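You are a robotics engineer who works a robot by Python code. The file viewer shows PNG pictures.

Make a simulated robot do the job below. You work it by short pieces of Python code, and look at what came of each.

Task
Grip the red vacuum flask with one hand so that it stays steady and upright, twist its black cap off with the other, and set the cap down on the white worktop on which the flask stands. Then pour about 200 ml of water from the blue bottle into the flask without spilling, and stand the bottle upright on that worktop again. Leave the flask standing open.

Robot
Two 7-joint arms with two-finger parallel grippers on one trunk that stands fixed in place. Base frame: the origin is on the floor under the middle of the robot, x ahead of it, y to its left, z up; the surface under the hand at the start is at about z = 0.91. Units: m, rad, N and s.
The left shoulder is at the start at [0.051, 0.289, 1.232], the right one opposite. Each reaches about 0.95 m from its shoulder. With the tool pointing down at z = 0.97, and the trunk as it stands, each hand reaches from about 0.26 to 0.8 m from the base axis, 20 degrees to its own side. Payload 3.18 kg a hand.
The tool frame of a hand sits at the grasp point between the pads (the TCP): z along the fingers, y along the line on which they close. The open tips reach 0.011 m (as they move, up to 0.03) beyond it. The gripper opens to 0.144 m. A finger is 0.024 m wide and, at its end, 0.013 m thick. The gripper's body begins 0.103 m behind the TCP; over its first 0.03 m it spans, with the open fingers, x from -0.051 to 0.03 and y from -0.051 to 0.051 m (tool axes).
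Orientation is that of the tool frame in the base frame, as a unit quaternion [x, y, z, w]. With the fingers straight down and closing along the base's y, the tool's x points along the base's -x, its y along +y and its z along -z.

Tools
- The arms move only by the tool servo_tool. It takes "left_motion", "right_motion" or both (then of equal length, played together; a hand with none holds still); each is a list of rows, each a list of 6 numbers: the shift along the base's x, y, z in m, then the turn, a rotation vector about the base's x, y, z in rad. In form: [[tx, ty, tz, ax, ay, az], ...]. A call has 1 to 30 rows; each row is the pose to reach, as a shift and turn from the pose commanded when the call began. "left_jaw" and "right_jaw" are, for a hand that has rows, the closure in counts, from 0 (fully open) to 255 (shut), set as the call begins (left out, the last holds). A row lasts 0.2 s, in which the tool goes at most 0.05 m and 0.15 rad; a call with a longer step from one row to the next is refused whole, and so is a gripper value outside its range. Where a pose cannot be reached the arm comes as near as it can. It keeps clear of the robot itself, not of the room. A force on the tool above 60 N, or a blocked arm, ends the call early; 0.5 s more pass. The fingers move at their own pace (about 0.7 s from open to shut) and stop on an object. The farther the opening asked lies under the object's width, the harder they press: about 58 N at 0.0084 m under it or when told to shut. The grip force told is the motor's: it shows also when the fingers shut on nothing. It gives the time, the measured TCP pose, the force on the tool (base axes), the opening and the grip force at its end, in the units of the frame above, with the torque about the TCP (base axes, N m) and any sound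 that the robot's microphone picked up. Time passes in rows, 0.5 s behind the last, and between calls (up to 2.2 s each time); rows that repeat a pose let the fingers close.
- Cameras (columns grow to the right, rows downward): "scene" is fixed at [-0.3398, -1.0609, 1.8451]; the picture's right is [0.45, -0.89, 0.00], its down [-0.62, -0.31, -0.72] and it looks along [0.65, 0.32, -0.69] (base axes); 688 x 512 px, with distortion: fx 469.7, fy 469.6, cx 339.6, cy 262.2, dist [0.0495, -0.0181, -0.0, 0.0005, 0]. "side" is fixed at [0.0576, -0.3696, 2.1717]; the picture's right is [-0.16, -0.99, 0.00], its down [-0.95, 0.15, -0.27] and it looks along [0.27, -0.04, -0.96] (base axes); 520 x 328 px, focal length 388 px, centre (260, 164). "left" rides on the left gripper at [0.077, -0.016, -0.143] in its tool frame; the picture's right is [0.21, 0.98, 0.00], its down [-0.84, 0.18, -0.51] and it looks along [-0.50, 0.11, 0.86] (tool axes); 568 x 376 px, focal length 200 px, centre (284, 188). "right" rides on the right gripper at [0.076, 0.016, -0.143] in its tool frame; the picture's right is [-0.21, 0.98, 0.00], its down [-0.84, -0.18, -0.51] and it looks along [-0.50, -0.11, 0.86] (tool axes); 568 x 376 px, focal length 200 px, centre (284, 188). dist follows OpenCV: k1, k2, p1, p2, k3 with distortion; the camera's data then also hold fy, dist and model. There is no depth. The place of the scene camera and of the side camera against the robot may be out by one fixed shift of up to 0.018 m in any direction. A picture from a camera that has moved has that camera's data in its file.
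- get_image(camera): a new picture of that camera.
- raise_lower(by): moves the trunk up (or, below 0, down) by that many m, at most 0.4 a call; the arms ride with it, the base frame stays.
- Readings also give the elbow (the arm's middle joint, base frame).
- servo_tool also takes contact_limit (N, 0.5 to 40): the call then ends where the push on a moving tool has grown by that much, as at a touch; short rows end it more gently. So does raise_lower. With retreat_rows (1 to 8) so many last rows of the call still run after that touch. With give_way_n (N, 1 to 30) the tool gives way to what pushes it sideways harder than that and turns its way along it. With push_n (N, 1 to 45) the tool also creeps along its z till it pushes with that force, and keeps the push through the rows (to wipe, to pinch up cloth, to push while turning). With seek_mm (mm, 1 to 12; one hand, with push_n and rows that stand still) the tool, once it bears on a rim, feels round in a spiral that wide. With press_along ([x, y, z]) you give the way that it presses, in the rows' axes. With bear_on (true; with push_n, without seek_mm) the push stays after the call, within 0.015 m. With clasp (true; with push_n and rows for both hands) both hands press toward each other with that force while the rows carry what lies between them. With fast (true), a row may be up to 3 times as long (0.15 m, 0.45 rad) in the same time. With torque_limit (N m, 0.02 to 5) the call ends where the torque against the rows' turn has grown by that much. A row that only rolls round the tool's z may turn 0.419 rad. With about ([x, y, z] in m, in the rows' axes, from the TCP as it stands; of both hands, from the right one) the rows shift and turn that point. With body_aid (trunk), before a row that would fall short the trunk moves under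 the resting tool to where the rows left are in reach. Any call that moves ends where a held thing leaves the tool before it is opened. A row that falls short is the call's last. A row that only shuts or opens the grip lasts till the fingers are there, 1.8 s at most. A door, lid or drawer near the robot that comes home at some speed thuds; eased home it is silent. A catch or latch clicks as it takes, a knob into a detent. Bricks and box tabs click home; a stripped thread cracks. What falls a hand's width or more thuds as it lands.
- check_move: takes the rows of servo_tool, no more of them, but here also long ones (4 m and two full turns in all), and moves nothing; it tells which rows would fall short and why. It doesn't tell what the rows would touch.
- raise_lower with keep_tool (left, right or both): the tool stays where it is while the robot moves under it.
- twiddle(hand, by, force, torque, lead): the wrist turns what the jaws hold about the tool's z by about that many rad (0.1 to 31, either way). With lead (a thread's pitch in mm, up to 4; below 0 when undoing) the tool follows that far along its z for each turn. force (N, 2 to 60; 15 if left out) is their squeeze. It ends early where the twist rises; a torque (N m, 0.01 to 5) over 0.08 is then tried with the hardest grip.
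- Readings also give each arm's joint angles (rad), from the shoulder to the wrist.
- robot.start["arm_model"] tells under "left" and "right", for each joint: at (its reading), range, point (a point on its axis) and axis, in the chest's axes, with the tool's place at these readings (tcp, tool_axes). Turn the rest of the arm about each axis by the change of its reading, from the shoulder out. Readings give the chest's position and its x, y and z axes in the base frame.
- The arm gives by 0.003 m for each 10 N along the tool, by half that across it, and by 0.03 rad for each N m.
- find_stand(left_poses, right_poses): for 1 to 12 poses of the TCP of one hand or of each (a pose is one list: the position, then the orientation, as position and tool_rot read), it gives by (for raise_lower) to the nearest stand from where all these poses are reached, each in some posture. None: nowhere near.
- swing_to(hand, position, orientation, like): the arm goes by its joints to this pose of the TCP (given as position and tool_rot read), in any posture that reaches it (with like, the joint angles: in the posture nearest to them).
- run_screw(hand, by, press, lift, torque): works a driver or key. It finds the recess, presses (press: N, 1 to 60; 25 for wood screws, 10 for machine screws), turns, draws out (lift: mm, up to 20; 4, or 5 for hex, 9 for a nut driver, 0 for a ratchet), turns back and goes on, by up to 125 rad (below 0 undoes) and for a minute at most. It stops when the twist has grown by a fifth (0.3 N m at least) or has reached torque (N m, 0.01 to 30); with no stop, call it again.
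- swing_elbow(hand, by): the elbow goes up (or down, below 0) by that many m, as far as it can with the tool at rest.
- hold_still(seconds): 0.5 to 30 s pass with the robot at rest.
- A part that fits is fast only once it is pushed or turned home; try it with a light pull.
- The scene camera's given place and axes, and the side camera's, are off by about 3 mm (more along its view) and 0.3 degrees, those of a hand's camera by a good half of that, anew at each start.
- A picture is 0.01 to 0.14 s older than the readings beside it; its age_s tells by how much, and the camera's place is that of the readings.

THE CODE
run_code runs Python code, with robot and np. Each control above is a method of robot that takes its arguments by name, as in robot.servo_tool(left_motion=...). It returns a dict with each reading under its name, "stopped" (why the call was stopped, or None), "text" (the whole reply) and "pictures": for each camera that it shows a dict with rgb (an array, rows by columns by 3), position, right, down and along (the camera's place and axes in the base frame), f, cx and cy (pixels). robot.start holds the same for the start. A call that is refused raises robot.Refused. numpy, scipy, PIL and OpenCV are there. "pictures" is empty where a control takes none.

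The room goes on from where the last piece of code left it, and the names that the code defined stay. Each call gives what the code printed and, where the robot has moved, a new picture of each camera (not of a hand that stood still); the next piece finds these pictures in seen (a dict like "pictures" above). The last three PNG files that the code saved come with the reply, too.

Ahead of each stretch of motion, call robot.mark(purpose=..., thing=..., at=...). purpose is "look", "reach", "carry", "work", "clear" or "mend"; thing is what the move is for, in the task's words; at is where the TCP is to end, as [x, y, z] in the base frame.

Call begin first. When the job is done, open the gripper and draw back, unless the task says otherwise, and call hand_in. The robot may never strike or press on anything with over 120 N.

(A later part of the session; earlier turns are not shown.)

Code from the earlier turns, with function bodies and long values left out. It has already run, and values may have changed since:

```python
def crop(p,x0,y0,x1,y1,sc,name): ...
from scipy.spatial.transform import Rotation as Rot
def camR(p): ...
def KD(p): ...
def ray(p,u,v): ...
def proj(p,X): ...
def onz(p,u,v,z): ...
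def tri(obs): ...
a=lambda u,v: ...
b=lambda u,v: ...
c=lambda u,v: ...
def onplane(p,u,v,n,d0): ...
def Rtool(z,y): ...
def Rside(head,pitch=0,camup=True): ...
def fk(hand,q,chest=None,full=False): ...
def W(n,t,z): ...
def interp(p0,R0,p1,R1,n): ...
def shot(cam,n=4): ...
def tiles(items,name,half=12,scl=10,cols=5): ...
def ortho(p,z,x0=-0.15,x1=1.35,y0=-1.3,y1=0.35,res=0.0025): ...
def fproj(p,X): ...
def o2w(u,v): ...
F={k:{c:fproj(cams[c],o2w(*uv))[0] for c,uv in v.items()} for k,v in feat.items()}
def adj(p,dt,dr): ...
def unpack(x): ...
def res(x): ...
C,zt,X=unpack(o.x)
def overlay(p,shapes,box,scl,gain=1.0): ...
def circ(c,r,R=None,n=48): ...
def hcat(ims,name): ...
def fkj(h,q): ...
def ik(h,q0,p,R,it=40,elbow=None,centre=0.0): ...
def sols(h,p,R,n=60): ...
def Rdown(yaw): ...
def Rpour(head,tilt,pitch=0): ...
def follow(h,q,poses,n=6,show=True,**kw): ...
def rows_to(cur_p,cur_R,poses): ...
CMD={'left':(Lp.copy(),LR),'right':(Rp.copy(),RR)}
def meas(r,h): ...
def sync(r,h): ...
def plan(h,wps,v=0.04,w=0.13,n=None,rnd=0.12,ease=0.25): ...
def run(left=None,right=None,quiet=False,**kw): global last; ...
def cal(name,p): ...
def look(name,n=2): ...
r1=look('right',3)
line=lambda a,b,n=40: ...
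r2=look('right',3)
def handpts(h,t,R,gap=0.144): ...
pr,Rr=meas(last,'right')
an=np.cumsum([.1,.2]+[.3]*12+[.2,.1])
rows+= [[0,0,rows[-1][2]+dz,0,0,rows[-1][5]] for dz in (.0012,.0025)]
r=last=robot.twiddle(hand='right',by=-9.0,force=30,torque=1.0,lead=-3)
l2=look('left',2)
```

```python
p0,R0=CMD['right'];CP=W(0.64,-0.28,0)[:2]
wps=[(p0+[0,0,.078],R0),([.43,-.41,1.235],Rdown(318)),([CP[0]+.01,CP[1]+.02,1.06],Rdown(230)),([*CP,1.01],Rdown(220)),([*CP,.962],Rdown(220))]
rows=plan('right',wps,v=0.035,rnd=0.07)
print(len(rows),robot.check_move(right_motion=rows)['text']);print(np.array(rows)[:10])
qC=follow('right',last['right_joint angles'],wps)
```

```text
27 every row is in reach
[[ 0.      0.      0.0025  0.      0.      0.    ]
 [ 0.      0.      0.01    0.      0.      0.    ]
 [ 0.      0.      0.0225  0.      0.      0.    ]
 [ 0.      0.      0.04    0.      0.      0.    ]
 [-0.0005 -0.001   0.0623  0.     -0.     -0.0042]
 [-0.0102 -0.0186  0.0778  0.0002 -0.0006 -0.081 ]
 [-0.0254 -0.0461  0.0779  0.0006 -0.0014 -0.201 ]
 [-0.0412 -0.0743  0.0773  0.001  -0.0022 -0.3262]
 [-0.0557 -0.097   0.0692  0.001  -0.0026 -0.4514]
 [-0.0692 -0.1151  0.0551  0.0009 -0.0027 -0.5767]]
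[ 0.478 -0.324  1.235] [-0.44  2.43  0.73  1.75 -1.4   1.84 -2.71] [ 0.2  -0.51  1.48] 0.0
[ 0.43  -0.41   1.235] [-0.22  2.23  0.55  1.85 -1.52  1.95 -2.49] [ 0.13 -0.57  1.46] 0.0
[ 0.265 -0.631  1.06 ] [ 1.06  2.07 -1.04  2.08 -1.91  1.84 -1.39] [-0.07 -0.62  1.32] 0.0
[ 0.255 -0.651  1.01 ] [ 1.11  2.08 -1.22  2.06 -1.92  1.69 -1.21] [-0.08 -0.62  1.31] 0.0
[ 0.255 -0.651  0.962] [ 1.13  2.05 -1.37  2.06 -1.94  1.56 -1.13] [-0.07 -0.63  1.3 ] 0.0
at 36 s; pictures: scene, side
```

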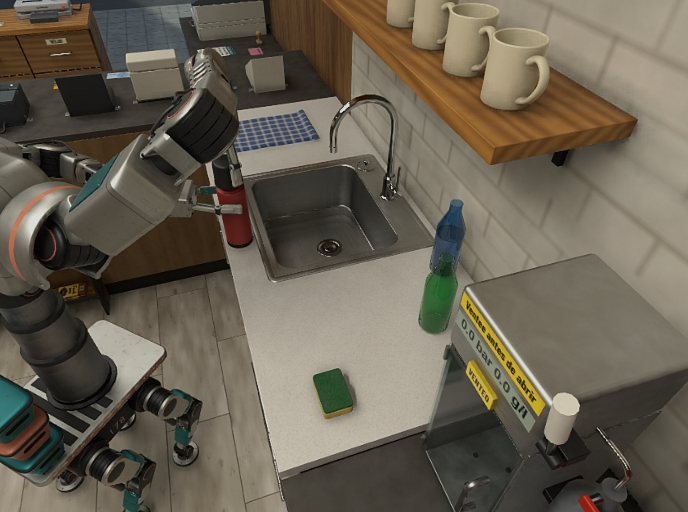

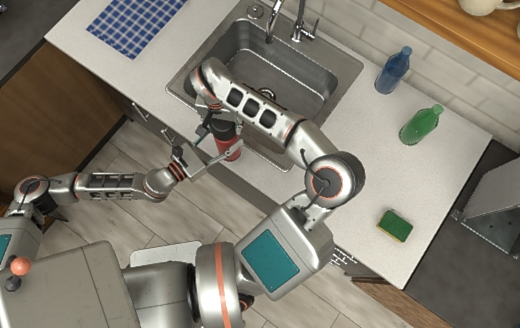

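```python
robot.mark(purpose='carry',thing='black cap',at=[*map(float,CP),0.952])
r=run(right=plan('right',[(p0+[0.0005,-.0005,.058],R0)],v=0.016))
```

```text
t: 37.0
left_position: [0.4809, -0.3253, 1.0599]
left_tool_rot: [0.636, -0.367, 0.587, 0.339]
left_wrist_force: [0.1, 0.2, -0.4]
left_wrist_torque: [-0.03, -0.08, 0.01]
left_finger_gap: 0.0724
left_grip_force: 56.5
left_joint angles: [1.148, -0.082, -1.606, 1.644, -0.051, -0.805, -1.508]
left_elbow: [0.3806, 0.2289, 1.0815]
right_position: [0.4792, -0.3243, 1.2151]
right_tool_rot: [0.177, 0.984, -0.001, -0.001]
right_wrist_force: [0.2, -0.5, -0.9]
right_wrist_torque: [-0.03, 0.02, -0.01]
right_finger_gap: 0.0732
right_grip_force: 57.9
right_joint angles: [-0.464, 2.416, 0.717, 1.78, -1.4, 1.789, -2.672]
right_elbow: [0.2015, -0.5123, 1.4761]
right joints allow a turn about the tool's z of: [5.76, -0.349]
trunk travel left (down, up): [-0.312, 0.058]
chest position: [0.0318, -0.0002, 1.2325]
chest axes: [[1.0, 0.0, -0.0059], [0.0, 1.0, 0.0], [0.0059, 0.0, 1.0]]
at 37 s; pictures: scene, right, side
```

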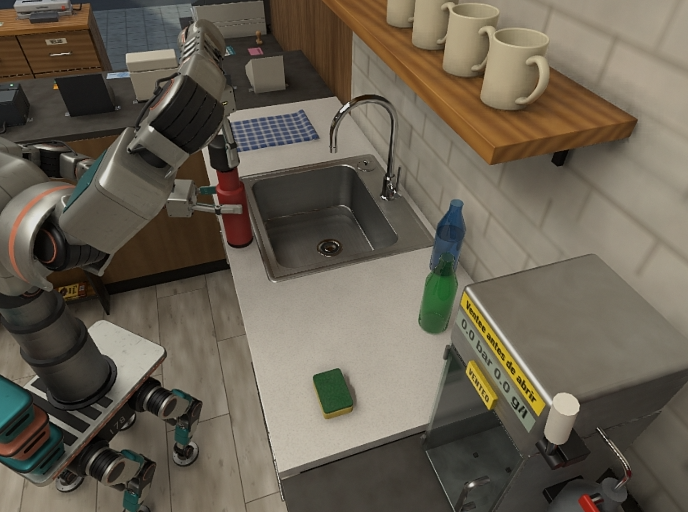

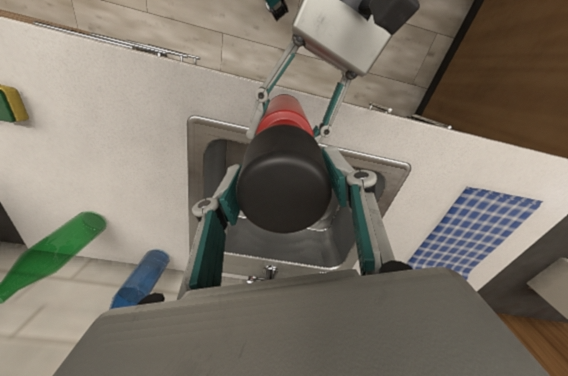

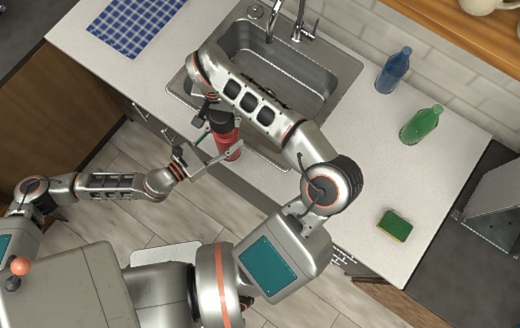

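```python
l3=look('left',2);print(l3['position'])
FM=np.array([.4802,-.3255])
hcat([overlay(l3,[circ([*FM,1.105],.037),circ([*FM,1.16],.028),circ([*FM,1.17],.028)],(180,0,440,220),4,1.2)],'a.png')
```

```text
[ 0.4258 -0.1999  1.1472]
at 37 s; pictures: a.png
```

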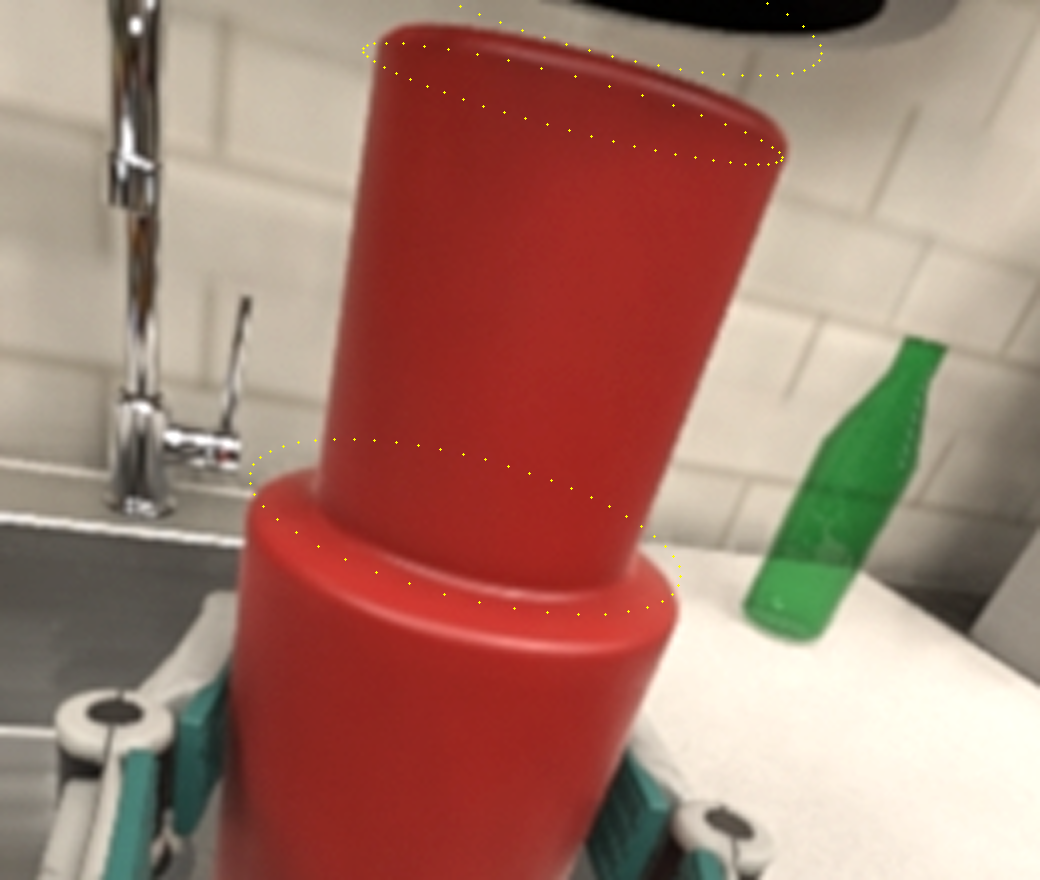

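```python
sync(last,'right')
wps=[([.425,-.415,1.225],Rdown(315)),([CP[0]+.01,CP[1]+.02,1.05],Rdown(228)),([*CP,1.0],Rdown(220)),([*CP,.962],Rdown(220))]
rows=plan('right',wps,v=0.038,rnd=0.12)
print(len(rows),robot.check_move(right_motion=rows)['text'])
r=run(right=rows,quiet=True);print(meas(r,'right')[0],r['stopped'],r['right_wrist_force'],r['right_tool_rot'])
if not r['stopped']:
    r=run(right=[[0,0,-.002*k,0,0,0] for k in range(1,9)],contact_limit=3)
```

```text
23 every row is in reach
[ 0.2537 -0.6503  0.9618] None [-0.6, 0.2, -0.6] [0.939, 0.345, -0.003, -0.001]
t: 44.6
left_position: [0.4807, -0.3251, 1.0599]
left_tool_rot: [0.637, -0.366, 0.588, 0.338]
left_wrist_force: [0.8, 0.0, -0.8]
left_wrist_torque: [-0.01, -0.11, -0.02]
left_finger_gap: 0.0724
left_grip_force: 57.1
left_joint angles: [1.15, -0.082, -1.607, 1.646, -0.049, -0.806, -1.508]
left_elbow: [0.3785, 0.2266, 1.0812]
right_position: [0.2544, -0.6513, 0.9483]
right_tool_rot: [0.94, 0.342, 0.001, 0.0]
right_wrist_force: [0.4, 0.4, -0.5]
right_wrist_torque: [-0.03, -0.02, -0.02]
right_finger_gap: 0.0732
right_grip_force: 57.7
right_joint angles: [1.004, 2.046, -1.326, 2.049, -1.876, 1.436, -1.093]
right_elbow: [-0.0627, -0.6262, 1.315]
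right joints allow a turn about the tool's z of: [4.189, -1.92]
trunk travel left (down, up): [-0.312, 0.058]
chest position: [0.0317, -0.0001, 1.2324]
chest axes: [[1.0, 0.0, -0.0059], [0.0, 1.0, -0.0001], [0.0059, 0.0001, 1.0]]
stopped in row 8 (right hand): the force on the tool changed by as much as was asked; the commanded pose now lies on the row's line, as far along as the tool got
at 45 s; pictures: scene, right, side
```

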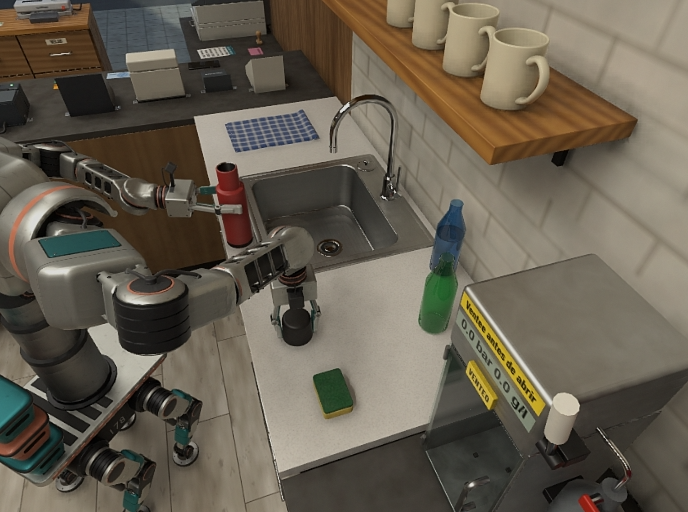

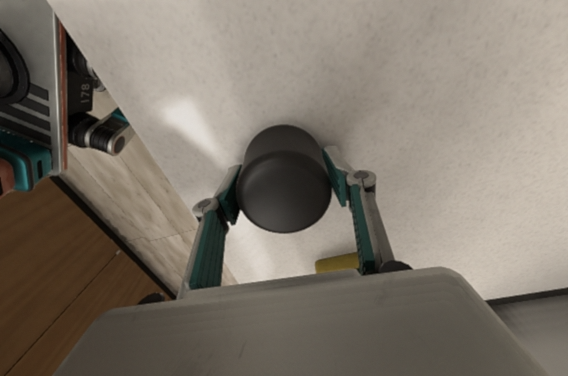

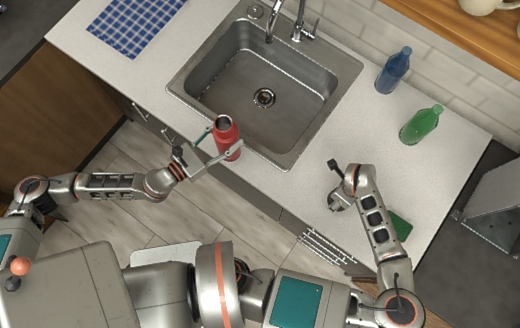

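```python
s3=look('side',4);c3=look('scene',4)
sh=[circ([*FM,1.162],.0275),circ([*FM,1.162],.022)]
hcat([overlay(s3,sh,(205,105,245,145),16,1.2),overlay(c3,sh,(207,150,247,190),16,1.4)],'a.png')
B0=np.array([.6312,-.8988])
def outline(p,c,prof,R=None):
    ax=np.array([0,0,1.]) if R is None else R.apply([0,0,1]); v=np.cross(ax,np.array(c)-p['position']);v/=np.linalg.norm(v)
    hs=np.linspace(prof[0][0],prof[-1][0],60);rs=np.interp(hs,*np.array(prof).T)
    return [np.array(c)+hs[:,None]*ax+sg*rs[:,None]*v for sg in(-1,1)]
prof=[(0,.036),(.15,.036),(.205,.016),(.229,.016)]
hcat([overlay(r2,outline(r2,[*B0,.913],prof)+[circ([*B0,1.043],.034),circ([*B0,1.142],.016)],(0,140,175,275),7,1.4)],'b.png')
hcat([overlay(l3,outline(l3,[.433,-.9357,.913],prof),(355,75,430,170),9,1.2),overlay(c3,outline(c3,[*B0,.913],prof)+[circ([*B0,1.043],.034)],(420,190,480,285),9,1.5)],'c.png')
```

```text
at 45 s; pictures: a.png, b.png, c.png
```

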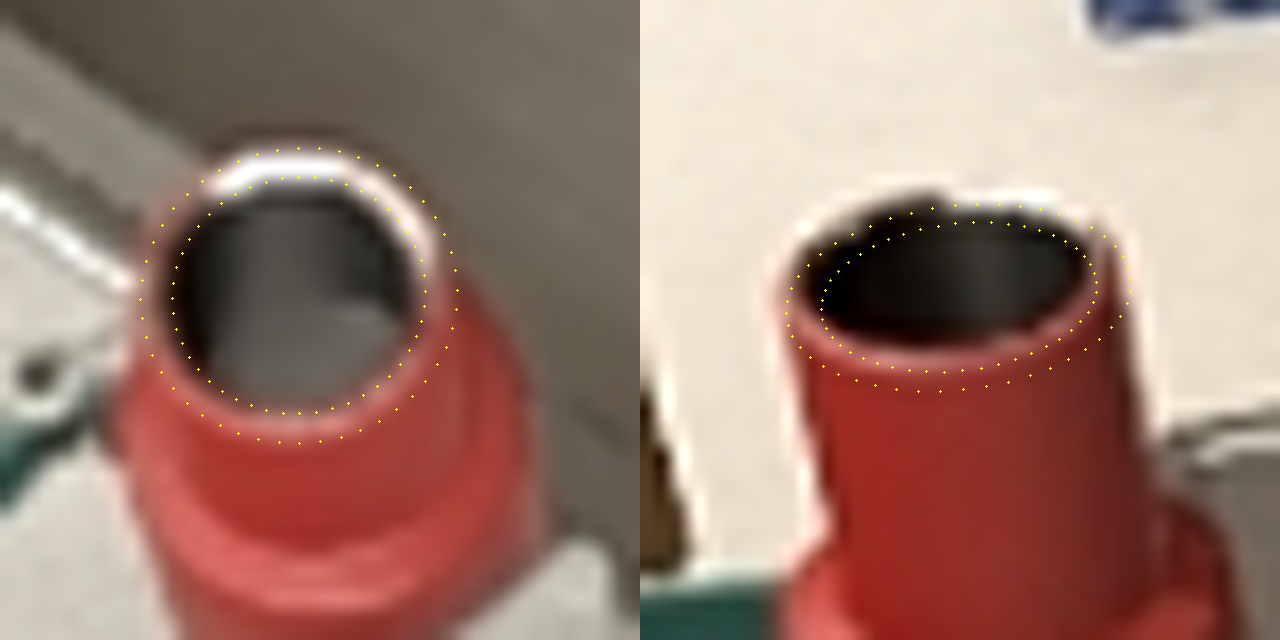

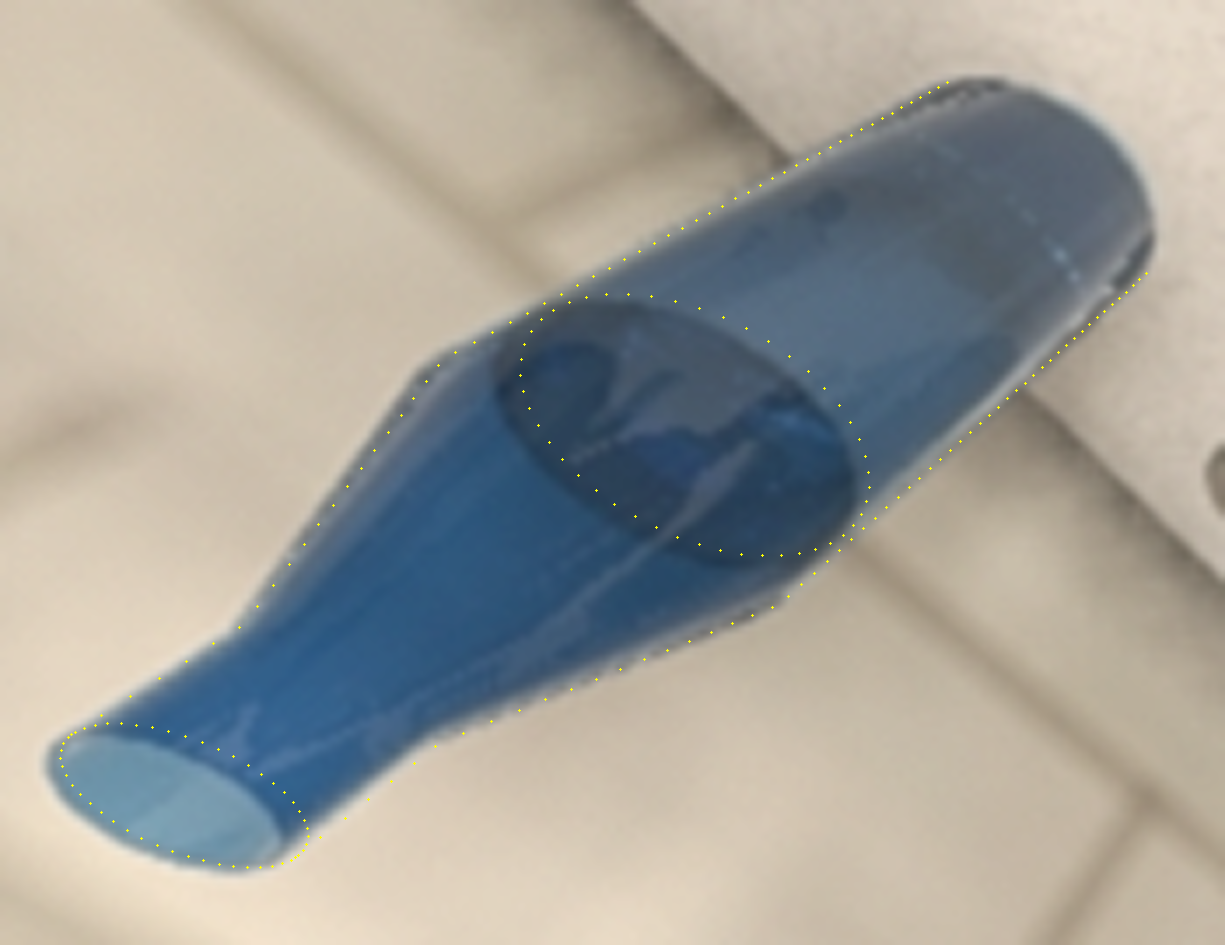

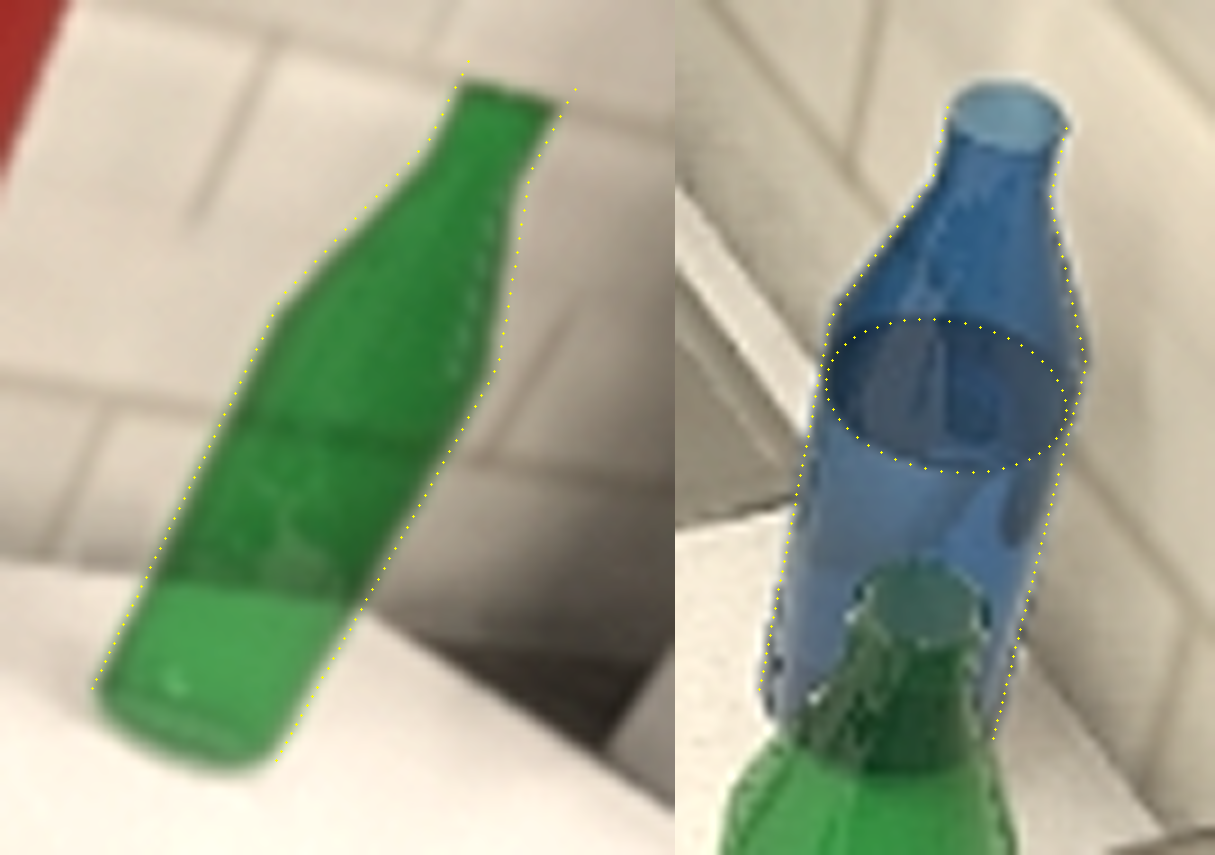

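```python
FM=np.array([.4808,-.3250]);ZM=1.164;ZT=.913;HB=.231
prof=[(0,.036),(.15,.036),(.205,.015),(HB,.015)]
def vol(tilt,head=0.,wall=.0012):
    hs=np.linspace(.002,HB,460);rs=np.interp(hs,*np.array(prof).T)-wall;t=np.radians(tilt)
    lev=HB*np.cos(t)-rs[-1]*np.sin(t)+head
    x=np.clip((lev-hs*np.cos(t))/np.sin(t)/rs,-1,1)
    return float(np.sum(rs**2*(np.arcsin(x)+x*np.sqrt(1-x*x)+np.pi/2))*(hs[1]-hs[0])*1e6)
print('now',np.pi*.0348**2*.131*1e6)
for t in (50,60,65,70,72,74,76,78,80,81,82,83,84,85,86,88,90): print(t,round(vol(t)),round(vol(t,.003)))
ZB=1.005;PT=10
def bpose(lip,head,tilt,pitch=None,hl=None):
    h=np.radians(head);Rt=Rot.from_rotvec(-np.radians(tilt)*np.array([np.cos(h),np.sin(h),0]))
    off=np.array([-np.sin(h),np.cos(h),0])*.014+[0,0,ZT+HB-ZB]
    return np.array(lip)-Rt.apply(off),Rt*Rside(head,PT)
for PT in (10,20):
  RB=Rside(-45,PT);zb=RB.apply([0,0,1]);GB=np.array([*B0,ZB]);PB=GB-.14*zb+[0,0,.02]
  for like in ([0.42,1.5,-0.7,1.7,-0.3,-0.9,-1.2],):
    qb,e,el=ik('right',like,PB,RB,centre=.05);print(PT,qb.round(2),e,el)
    HP=30;L=np.array([*FM,ZM+.015]);dp=np.array([-np.sin(np.radians(HP)),np.cos(np.radians(HP)),0])
    wps=[(GB,RB),(GB+[-.03,.03,.04],RB),([.54,-.68,1.06],Rside(-5,PT)),bpose(L-dp*.10+[0,0,.03],HP,20),bpose(L-dp*.03+[0,0,.02],HP,55),bpose(L,HP,72),bpose(L,HP,86)]
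    follow('right',qb,wps,centre=.03)
```

```text
now 498.4018621036431
50 678 681
60 667 674
65 650 662
70 620 637
72 603 622
74 581 603
76 551 578
78 511 544
80 460 497
81 432 469
82 402 441
83 372 412
84 342 382
85 311 351
86 281 320
88 221 259
90 163 200
10 [ 0.26  1.7  -0.77  1.83  0.15 -1.14 -0.74] 6.651491636246297e-08 [ 0.0674 -0.6527  1.2608]
[ 0.631 -0.899  1.005] [ 0.54  1.24 -0.66  1.15 -0.06 -0.66 -1.28] [ 0.14 -0.63  1.13] 0.0
[ 0.601 -0.869  1.045] [ 0.41  1.42 -0.64  1.43  0.09 -0.84 -1.17] [ 0.1  -0.65  1.17] 0.0
[ 0.54 -0.68  1.06] [ 0.36  1.89 -1.04  1.89 -1.01 -0.64 -0.05] [ 0.04 -0.64  1.32] 0.0
[ 0.561 -0.464  1.083] [ 0.24  1.8  -0.74  2.04 -1.73 -0.45 -0.01] [ 0.06 -0.65  1.3 ] 0.0
[ 0.557 -0.457  1.131] [ 0.36  1.86 -0.79  2.16 -1.32 -0.47 -0.96] [ 0.04 -0.64  1.32] 0.0
[ 0.549 -0.443  1.149] [ 0.33  1.9  -0.77  2.23 -1.14 -0.56 -1.37] [ 0.04 -0.64  1.33] 0.0
[ 0.551 -0.446  1.183] [ 0.33  1.95 -0.72  2.24 -1.12 -0.59 -1.55] [ 0.04 -0.63  1.35] 0.0
20 [ 0.37  1.75 -0.73  1.82  0.49 -1.   -1.09] 5.4803958124625756e-08 [ 0.0577 -0.6506  1.2825]
[ 0.631 -0.899  1.005] [ 0.59  1.25 -0.62  1.15  0.4  -0.69 -1.73] [ 0.15 -0.63  1.14] 0.0
[ 0.601 -0.869  1.045] [ 0.48  1.43 -0.6   1.42  0.48 -0.83 -1.53] [ 0.11 -0.65  1.18] 0.0
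[ 0.54 -0.68  1.06] [ 0.78  1.87 -1.22  1.91 -0.6  -0.21 -0.73] [ 0.   -0.65  1.3 ] 0.0
[ 0.561 -0.464  1.083] [ 0.73  1.75 -1.03  2.11 -0.99  0.   -0.98] [ 0.04 -0.65  1.27] 0.0
[ 0.557 -0.457  1.131] [ 0.09  2.02 -0.56  2.27 -0.71 -0.59 -1.35] [ 0.07 -0.62  1.38] 0.0
[ 0.549 -0.443  1.149] [ 0.03  2.05 -0.54  2.35 -0.61 -0.82 -1.6 ] [ 0.07 -0.62  1.39] 0.0
[ 0.551 -0.446  1.183] [ 0.05  2.1  -0.53  2.36 -0.61 -0.9  -1.74] [ 0.07 -0.61  1.4 ] 0.0
at 45 s; pictures: none, as the robot has not moved
```

```python
PT=8;RB=Rside(-45,PT);zb=RB.apply([0,0,1]);GB=np.array([*B0,ZB]);PB=GB-.17*zb+[0,0,.03]
qb,e,el=ik('right',[0.42,1.7,-0.8,1.9,-0.1,-1.0,-1.0],PB,RB,centre=.03);print(PB,qb,el)
pc,Rc=CMD['right'];UP=pc+[0.005,0,.085]
qc,e,el=ik('right',last['right_joint angles'],UP,Rc)
for u in np.linspace(0,1,11):
    t,R,pts,_=fkj('right',qc+(qb-qc)*u);H=handpts('right',t,R,.115)
    print(round(u,1),t,R[:,2].round(2),pts[3].round(2),'minz',H[:,2].min().round(3),'green',np.linalg.norm(H[:,:2]-[.433,-.936],axis=1).min().round(3),'cap',np.linalg.norm(H-[*CP,.975],axis=1).min().round(3))
```

```text
[ 0.5122 -0.7798  1.0587] [ 0.4067  1.7399 -0.9459  1.9439  0.1431 -1.2561 -0.6604] [ 0.0545 -0.6519  1.2727]
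0.0 [ 0.2594 -0.6513  1.0333] [ 0.  0. -1.] [-0.07 -0.62  1.33] minz 1.018 green 0.252 cap 0.08
0.1 [ 0.3197 -0.6247  1.0244] [ 0.19  0.09 -0.98] [-0.06 -0.62  1.33] minz 1.006 green 0.256 cap 0.087
0.2 [ 0.3793 -0.5973  1.0261] [ 0.37  0.19 -0.91] [-0.04 -0.63  1.33] minz 1.004 green 0.271 cap 0.14
0.3 [ 0.4356 -0.5765  1.0377] [ 0.55  0.25 -0.8 ] [-0.03 -0.63  1.33] minz 1.014 green 0.286 cap 0.153
0.4 [ 0.4859 -0.5685  1.0559] [ 0.71  0.27 -0.65] [-0.01 -0.64  1.33] minz 1.033 green 0.294 cap 0.175
0.5 [ 0.5275 -0.5772  1.0754] [ 0.84  0.21 -0.5 ] [ 0.   -0.64  1.32] minz 1.056 green 0.288 cap 0.198
0.6 [ 0.5571 -0.6029  1.0906] [ 0.93  0.09 -0.36] [ 0.01 -0.64  1.31] minz 1.077 green 0.267 cap 0.215
0.7 [ 0.5716 -0.6424  1.0971] [ 0.97 -0.09 -0.25] [ 0.03 -0.65  1.3 ] minz 1.076 green 0.235 cap 0.201
0.8 [ 0.5689 -0.6898  1.0927] [ 0.94 -0.3  -0.18] [ 0.04 -0.65  1.29] minz 1.063 green 0.194 cap 0.184
0.9 [ 0.5485 -0.7379  1.0787] [ 0.85 -0.51 -0.15] [ 0.05 -0.65  1.28] minz 1.046 green 0.153 cap 0.168
1.0 [ 0.5122 -0.7798  1.0587] [ 0.7  -0.7  -0.14] [ 0.05 -0.65  1.27] minz 1.024 green 0.104 cap 0.151
at 45 s; pictures: none, as the robot has not moved
```

```python
robot.mark(purpose='clear',thing='black cap',at=UP.tolist())
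rows=[[0.]*6]*2+plan('right',[(UP,Rc)],v=0.03)
r=run(right=rows,right_jaw=50,quiet=True);print(meas(r,'right')[0],r['stopped'],r['right_wrist_force'],r['right_finger_gap'])
if not r['stopped']:
    robot.mark(purpose='reach',thing='blue bottle',at=GB.tolist())
    r=last=robot.swing_to(hand='right',position=PB.tolist(),orientation=RB.as_quat().tolist(),like=qb.tolist());print(r['text']);sync(r,'right')
    r4=look('right',3)
    hcat([overlay(r4,outline(r4,[*B0,ZT],prof)+[circ([*B0,1.046],.0345),circ([*B0,ZT+HB],.015),circ([*B0,ZT],.034)],(200,30,370,250),5,1.4)],'a.png')
```

```text
[ 0.2601 -0.6506  1.0348] None [0.1, 0.4, 0.6] 0.1151
t: 51.5
left_position: [0.4808, -0.3252, 1.0598]
left_tool_rot: [0.637, -0.366, 0.588, 0.338]
left_wrist_force: [-0.4, 0.9, 0.8]
left_wrist_torque: [0.03, -0.06, -0.01]
left_finger_gap: 0.0724
left_grip_force: 57.2
left_joint angles: [1.15, -0.082, -1.607, 1.646, -0.051, -0.806, -1.508]
left_elbow: [0.3785, 0.2266, 1.0812]
right_position: [0.5119, -0.7803, 1.0579]
right_tool_rot: [0.699, -0.288, 0.604, 0.251]
right_wrist_force: [0.2, 0.6, -0.8]
right_wrist_torque: [0.05, -0.02, 0.0]
right_finger_gap: 0.1151
right_grip_force: 0.1
right_joint angles: [0.41, 1.74, -0.948, 1.944, 0.147, -1.251, -0.668]
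right_elbow: [0.0557, -0.6523, 1.2695]
trunk travel left (down, up): [-0.312, 0.058]
chest position: [0.0317, -0.0002, 1.2326]
chest axes: [[1.0, 0.0, -0.0058], [0.0, 1.0, 0.0], [0.0058, 0.0, 1.0]]
at 52 s; pictures: scene, right, side, a.png
```

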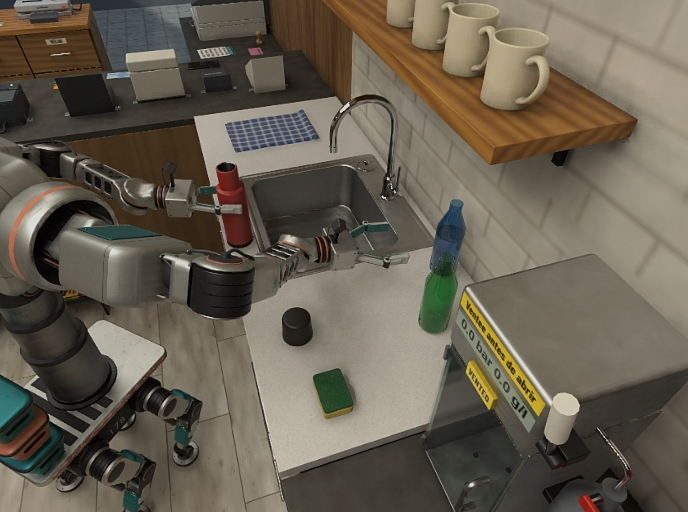

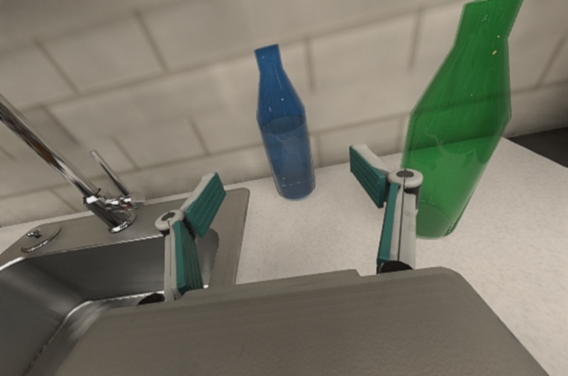

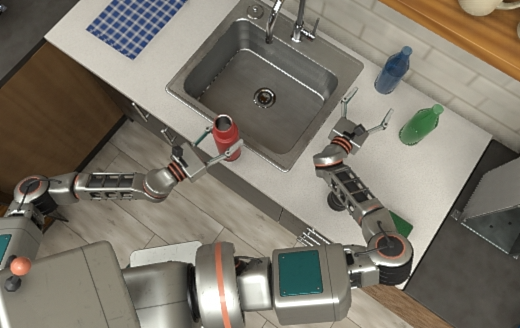

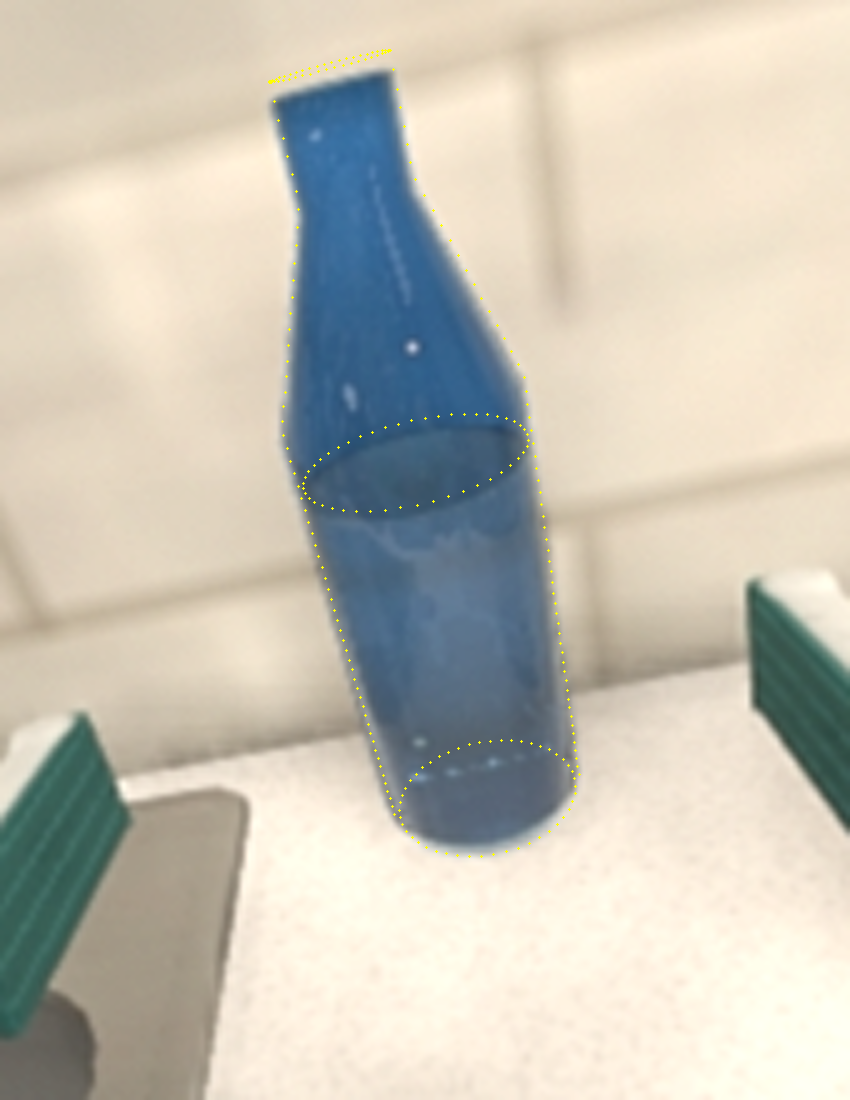

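```python
X,e=tri([(r1,77.3,211.2),(r2,23.2,254),(r4,266,46.5),(C['sc'],*F['blue']['sc']),(C['sd'],*F['blue']['sd'])]);print(X,e)
X,e=tri([(r1,77.3,211.2),(r2,23.2,254),(r4,266,46.5)]);print(X,e)
B0=(B0+2*X[:2])/3;HB=.228;prof=[(0,.0357),(.148,.0357),(.202,.0148),(HB,.0148)]
GB=np.array([*B0,ZB]);print(GB)
rows=plan('right',[(GB-.07*zb,RB),(GB,RB)],v=0.03,rnd=.3);ck=robot.check_move(right_motion=rows)['text'];print(len(rows),ck)
if 'every' in ck and np.linalg.norm(B0-[.6312,-.8988])<.006:
    r=run(right=rows,quiet=True);print(meas(r,'right')[0],r['stopped'],r['right_wrist_force'])
    r5=look('right',2)
    if not r['stopped']: r=run(right=[[0.]*6],right_jaw=139)
```

```text
[ 0.6316 -0.8994  1.1417] [0.0005, 0.0019, 0.0015, 0.0008, 0.0005]
[ 0.6345 -0.9023  1.1404] [0.0007, 0.0013, 0.0008]
[ 0.6334 -0.9012  1.005 ]
9 every row is in reach
[ 0.6345 -0.8997  1.0058] None [-1.4, -0.6, -0.7]
t: 54.7
left_position: [0.4807, -0.3252, 1.0599]
left_tool_rot: [0.637, -0.367, 0.587, 0.338]
left_wrist_force: [0.1, 0.9, 0.0]
left_mean force: [-0.23, 0.33, 0.17]
left_wrist_torque: [0.07, -0.02, 0.0]
left_finger_gap: 0.0724
left_grip_force: 56.2
left_joint angles: [1.15, -0.082, -1.607, 1.646, -0.047, -0.806, -1.508]
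left_elbow: [0.3785, 0.2266, 1.0812]
right_position: [0.6342, -0.9001, 1.006]
right_tool_rot: [0.694, -0.289, 0.609, 0.252]
right_wrist_force: [-0.5, -1.4, 0.3]
right_mean force: [-0.32, -0.43, 0.02]
right_wrist_torque: [0.05, -0.06, -0.03]
right_finger_gap: 0.0713
right_grip_force: 32.4
right_joint angles: [0.637, 1.248, -0.836, 1.122, -0.161, -0.674, -1.103]
right_elbow: [0.1506, -0.6271, 1.133]
right joints allow a turn about the tool's z of: [6.283, -2.094]
trunk travel left (down, up): [-0.312, 0.058]
chest position: [0.0317, -0.0002, 1.2326]
chest axes: [[1.0, 0.0, -0.0057], [0.0, 1.0, 0.0], [0.0057, 0.0, 1.0]]
at 55 s; pictures: scene, right, side
```

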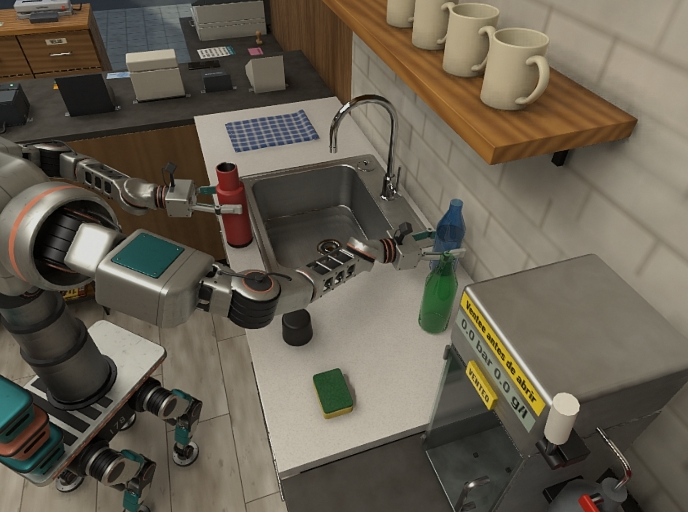

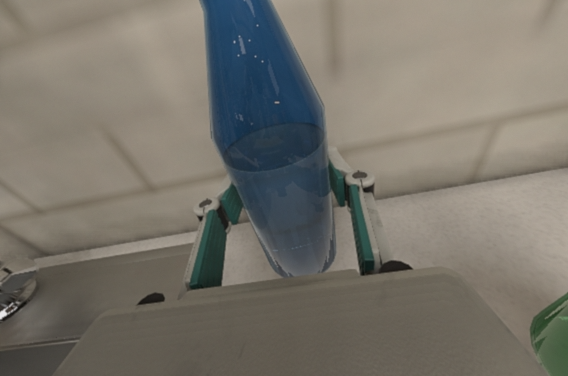

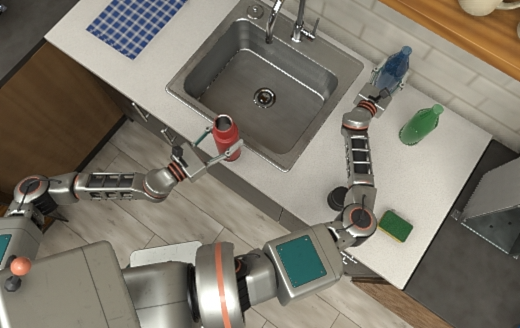

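```python
r6=look('right',3);pg,Rg=meas(last,'right');sync(last,'right')
yg=Rg.apply([0,1,0]);Bc=np.array([*B0,ZT]);Bc=Bc+yg*((pg-Bc)@yg)*[1,1,0];print(Bc)
hcat([overlay(r6,outline(r6,Bc,prof)+[circ([*Bc[:2],1.043],.034),circ(Bc,.034)],(180,0,380,290),4,1.5)],'a.png')
bT=Rg.inv().apply(Bc-pg);RbT=Rg.inv()*Rot.from_rotvec([0,0,np.radians(-45)])
def Rbot(head,tilt): return Rot.from_rotvec([0,0,np.radians(head)])*Rot.from_rotvec([-np.radians(tilt),0,0])
LIP=np.array([0,.0148,HB])
def bpose(lip,head,tilt):
    Rb=Rbot(head,tilt);Rt=Rb*RbT.inv();return np.array(lip)-Rb.apply(LIP)-Rt.apply(bT),Rt
def bstate(r):
    p,R=meas(r,'right');Rb=R*RbT;b=p+R.apply(bT);return b,Rb,b+Rb.apply(LIP),np.degrees(np.arccos(Rb.apply([0,0,1])[2]))
HP=30;dp=np.array([-np.sin(np.radians(HP)),np.cos(np.radians(HP)),0]);M=np.array([*FM,ZM])
def pp(tilt,h,d=-.006): return bpose(M+dp*d+[0,0,h],HP,tilt)
FLP=np.vstack([circ([*FM,z],.0275) for z in np.linspace(1.105,ZM,8)]+[circ([*FM,z],.037) for z in np.linspace(.95,1.105,16)])
def clear(p,R):
    Q=(R*RbT).inv().apply(FLP-(p+R.apply(bT)));hs=np.linspace(0,HB,200);rs=np.interp(hs,*np.array(prof).T)
    return np.hypot(Q[:,2,None]-hs,np.maximum(0,np.hypot(Q[:,0],Q[:,1])[:,None]-rs)).min()
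def rowposes(h,rows): return [(CMD[h][0]+x[:3],Rot.from_rotvec(x[3:])*CMD[h][1]) for x in rows]
Rup=lambda hd:Rbot(hd,0)*RbT.inv()
wps=[(pg+[-.008,.008,.035],Rg),([.575,-.80,1.075],Rup(-32)),([.555,-.62,1.11],Rup(8)),bpose(M-dp*.10+[0,0,.075],27,15),pp(45,.045,-.008)]
pour=[pp(60,.028),pp(72,.017),pp(80,.012),pp(86,.011),pp(90,.011)]
print([round(clear(*x),4) for x in wps+pour])
rows=plan('right',wps,v=0.03,w=.10,rnd=.15);print(len(rows),min(clear(*x) for x in rowposes('right',rows)))
print(robot.check_move(right_motion=rows_to(*CMD['right'],wps+pour))['text'])
q=follow('right',last['right_joint angles'],wps+pour)
```

```text
[ 0.6345 -0.9001  0.913 ]
[np.float64(0.5128), np.float64(0.4116), np.float64(0.2313), np.float64(0.073), np.float64(0.0097), np.float64(0.0102), np.float64(0.009), np.float64(0.0081), np.float64(0.0095), np.float64(0.011)]
30 0.00973932661170251
every row is in reach
[ 0.626 -0.892  1.041] [ 0.64  1.33 -0.84  1.24 -0.04 -0.74 -1.15] [ 0.13 -0.64  1.16] 0.0
[ 0.575 -0.8    1.075] [ 0.46  1.69 -0.91  1.71 -0.15 -0.78 -0.78] [ 0.06 -0.65  1.26] 0.0
[ 0.555 -0.62   1.11 ] [ 0.67  1.87 -1.15  1.91 -1.54 -0.44  0.27] [ 0.01 -0.64  1.3 ] 0.0
[ 0.553 -0.456  1.112] [ 0.65  1.79 -1.05  2.12 -1.67 -0.34 -0.05] [ 0.03 -0.65  1.28] 0.0
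[ 0.538 -0.424  1.124] [ 0.69  1.8  -1.08  2.24 -1.34 -0.38 -0.91] [ 0.03 -0.65  1.29] 0.0
[ 0.546 -0.438  1.137] [ 0.68  1.81 -1.05  2.21 -1.36 -0.4  -1.11] [ 0.03 -0.65  1.29] 0.0
[ 0.55  -0.445  1.154] [ 0.67  1.82 -1.02  2.2  -1.37 -0.41 -1.28] [ 0.03 -0.65  1.29] 0.0
[ 0.551 -0.448  1.167] [ 0.67  1.83 -1.    2.2  -1.37 -0.41 -1.4 ] [ 0.02 -0.65  1.3 ] 0.0
[ 0.552 -0.448  1.181] [ 0.67  1.84 -0.98  2.2  -1.36 -0.41 -1.5 ] [ 0.02 -0.65  1.3 ] 0.0
[ 0.551 -0.447  1.19 ] [ 0.67  1.85 -0.96  2.21 -1.35 -0.4  -1.56] [ 0.02 -0.65  1.3 ] 0.0
at 55 s; pictures: scene, side, a.png
```

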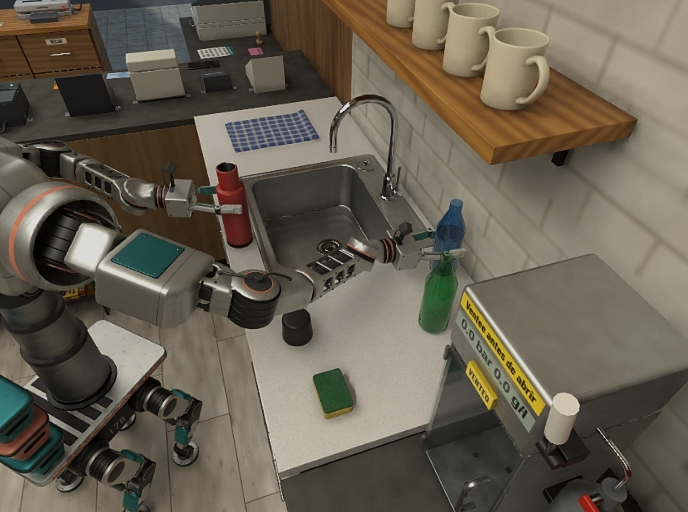

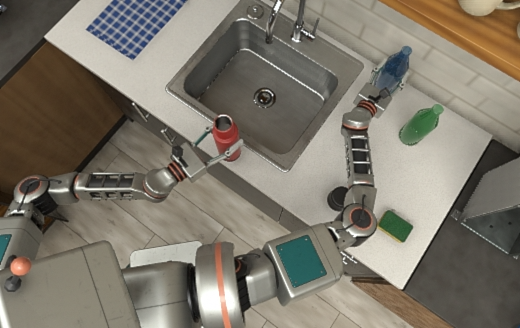

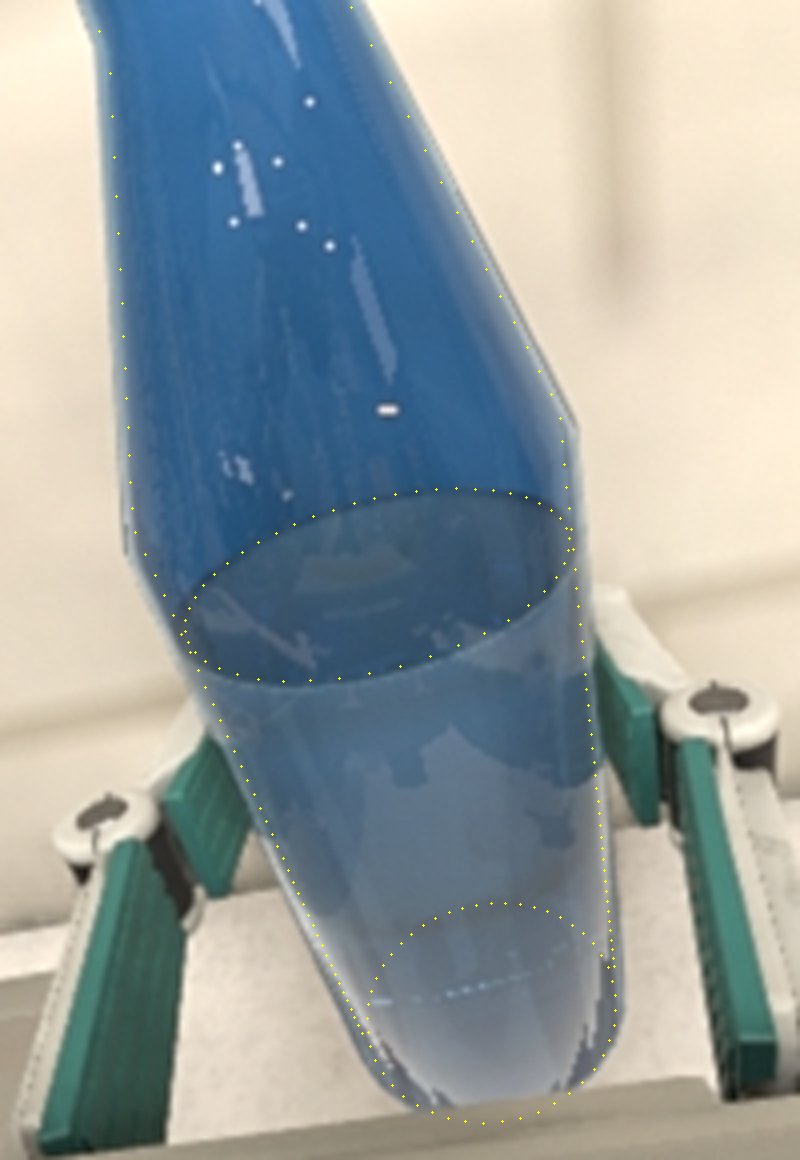

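```python
prof=[(0,.037),(.147,.037),(.203,.0155),(HB,.0155)]
wps[-1]=pp(45,.054,-.010)
rows=plan('right',wps,v=0.03,w=.10,rnd=.15);print(len(rows),min(clear(*x) for x in rowposes('right',rows)))
ck=robot.check_move(right_motion=rows)['text'];print(ck)
robot.mark(purpose='carry',thing='blue bottle',at=wps[-1][0].tolist())
if 'every' in ck:
    r=run(right=rows)
def view():
    global vs,vc,vl,vr
    b,Rb,lip,tilt=bstate(last);print('lip-M',lip-M,'along',round((lip-M)@dp,4),'side',round((lip-M)@np.cross(dp,[0,0,1]),4),'tilt',round(tilt,2))
    vs,vc,vl,vr=[look(k,2) for k in ('side','scene','left','right')]
    sh=lambda p:outline(p,b,prof,Rb)+[circ(b+Rb.apply([0,0,HB]),.015,Rb,24),circ(M,.022,None,24)]
    hcat([overlay(vs,sh(vs),(200,60,310,160),7,1.2),overlay(vc,sh(vc),(200,120,310,220),7,1.4)],'a.png')
    hcat([overlay(vl,sh(vl),(240,0,420,120),4,1.3),overlay(vr,sh(vr),(100,0,400,290),2.5,1.4)],'b.png')
view()
```

```text
30 0.01428922837124905
every row is in reach
t: 61.1
left_position: [0.4811, -0.3257, 1.0598]
left_tool_rot: [0.636, -0.367, 0.588, 0.339]
left_wrist_force: [0.3, -1.2, 0.5]
left_wrist_torque: [-0.07, -0.13, -0.04]
left_finger_gap: 0.0724
left_grip_force: 56.9
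left_joint angles: [1.148, -0.082, -1.607, 1.644, -0.054, -0.803, -1.508]
left_elbow: [0.3785, 0.2266, 1.0812]
right_position: [0.5378, -0.4269, 1.133]
right_tool_rot: [0.609, 0.423, 0.66, 0.12]
right_wrist_force: [0.8, -0.1, -6.2]
right_wrist_torque: [0.12, 0.05, -0.02]
right_finger_gap: 0.0713
right_grip_force: 31.7
right_joint angles: [0.632, 1.826, -1.011, 2.243, -1.323, -0.374, -0.892]
right_elbow: [0.027, -0.6498, 1.2983]
right joints allow a turn about the tool's z of: [4.014, -2.793]
trunk travel left (down, up): [-0.312, 0.058]
chest position: [0.0321, -0.0005, 1.2325]
chest axes: [[1.0, 0.0, -0.0061], [0.0, 1.0, 0.0003], [0.0061, -0.0003, 1.0]]
lip-M [ 0.005  -0.0096  0.054 ] along -0.0108 side -0.0005 tilt 44.93
at 61 s; pictures: scene, right, side, a.png, b.png
```

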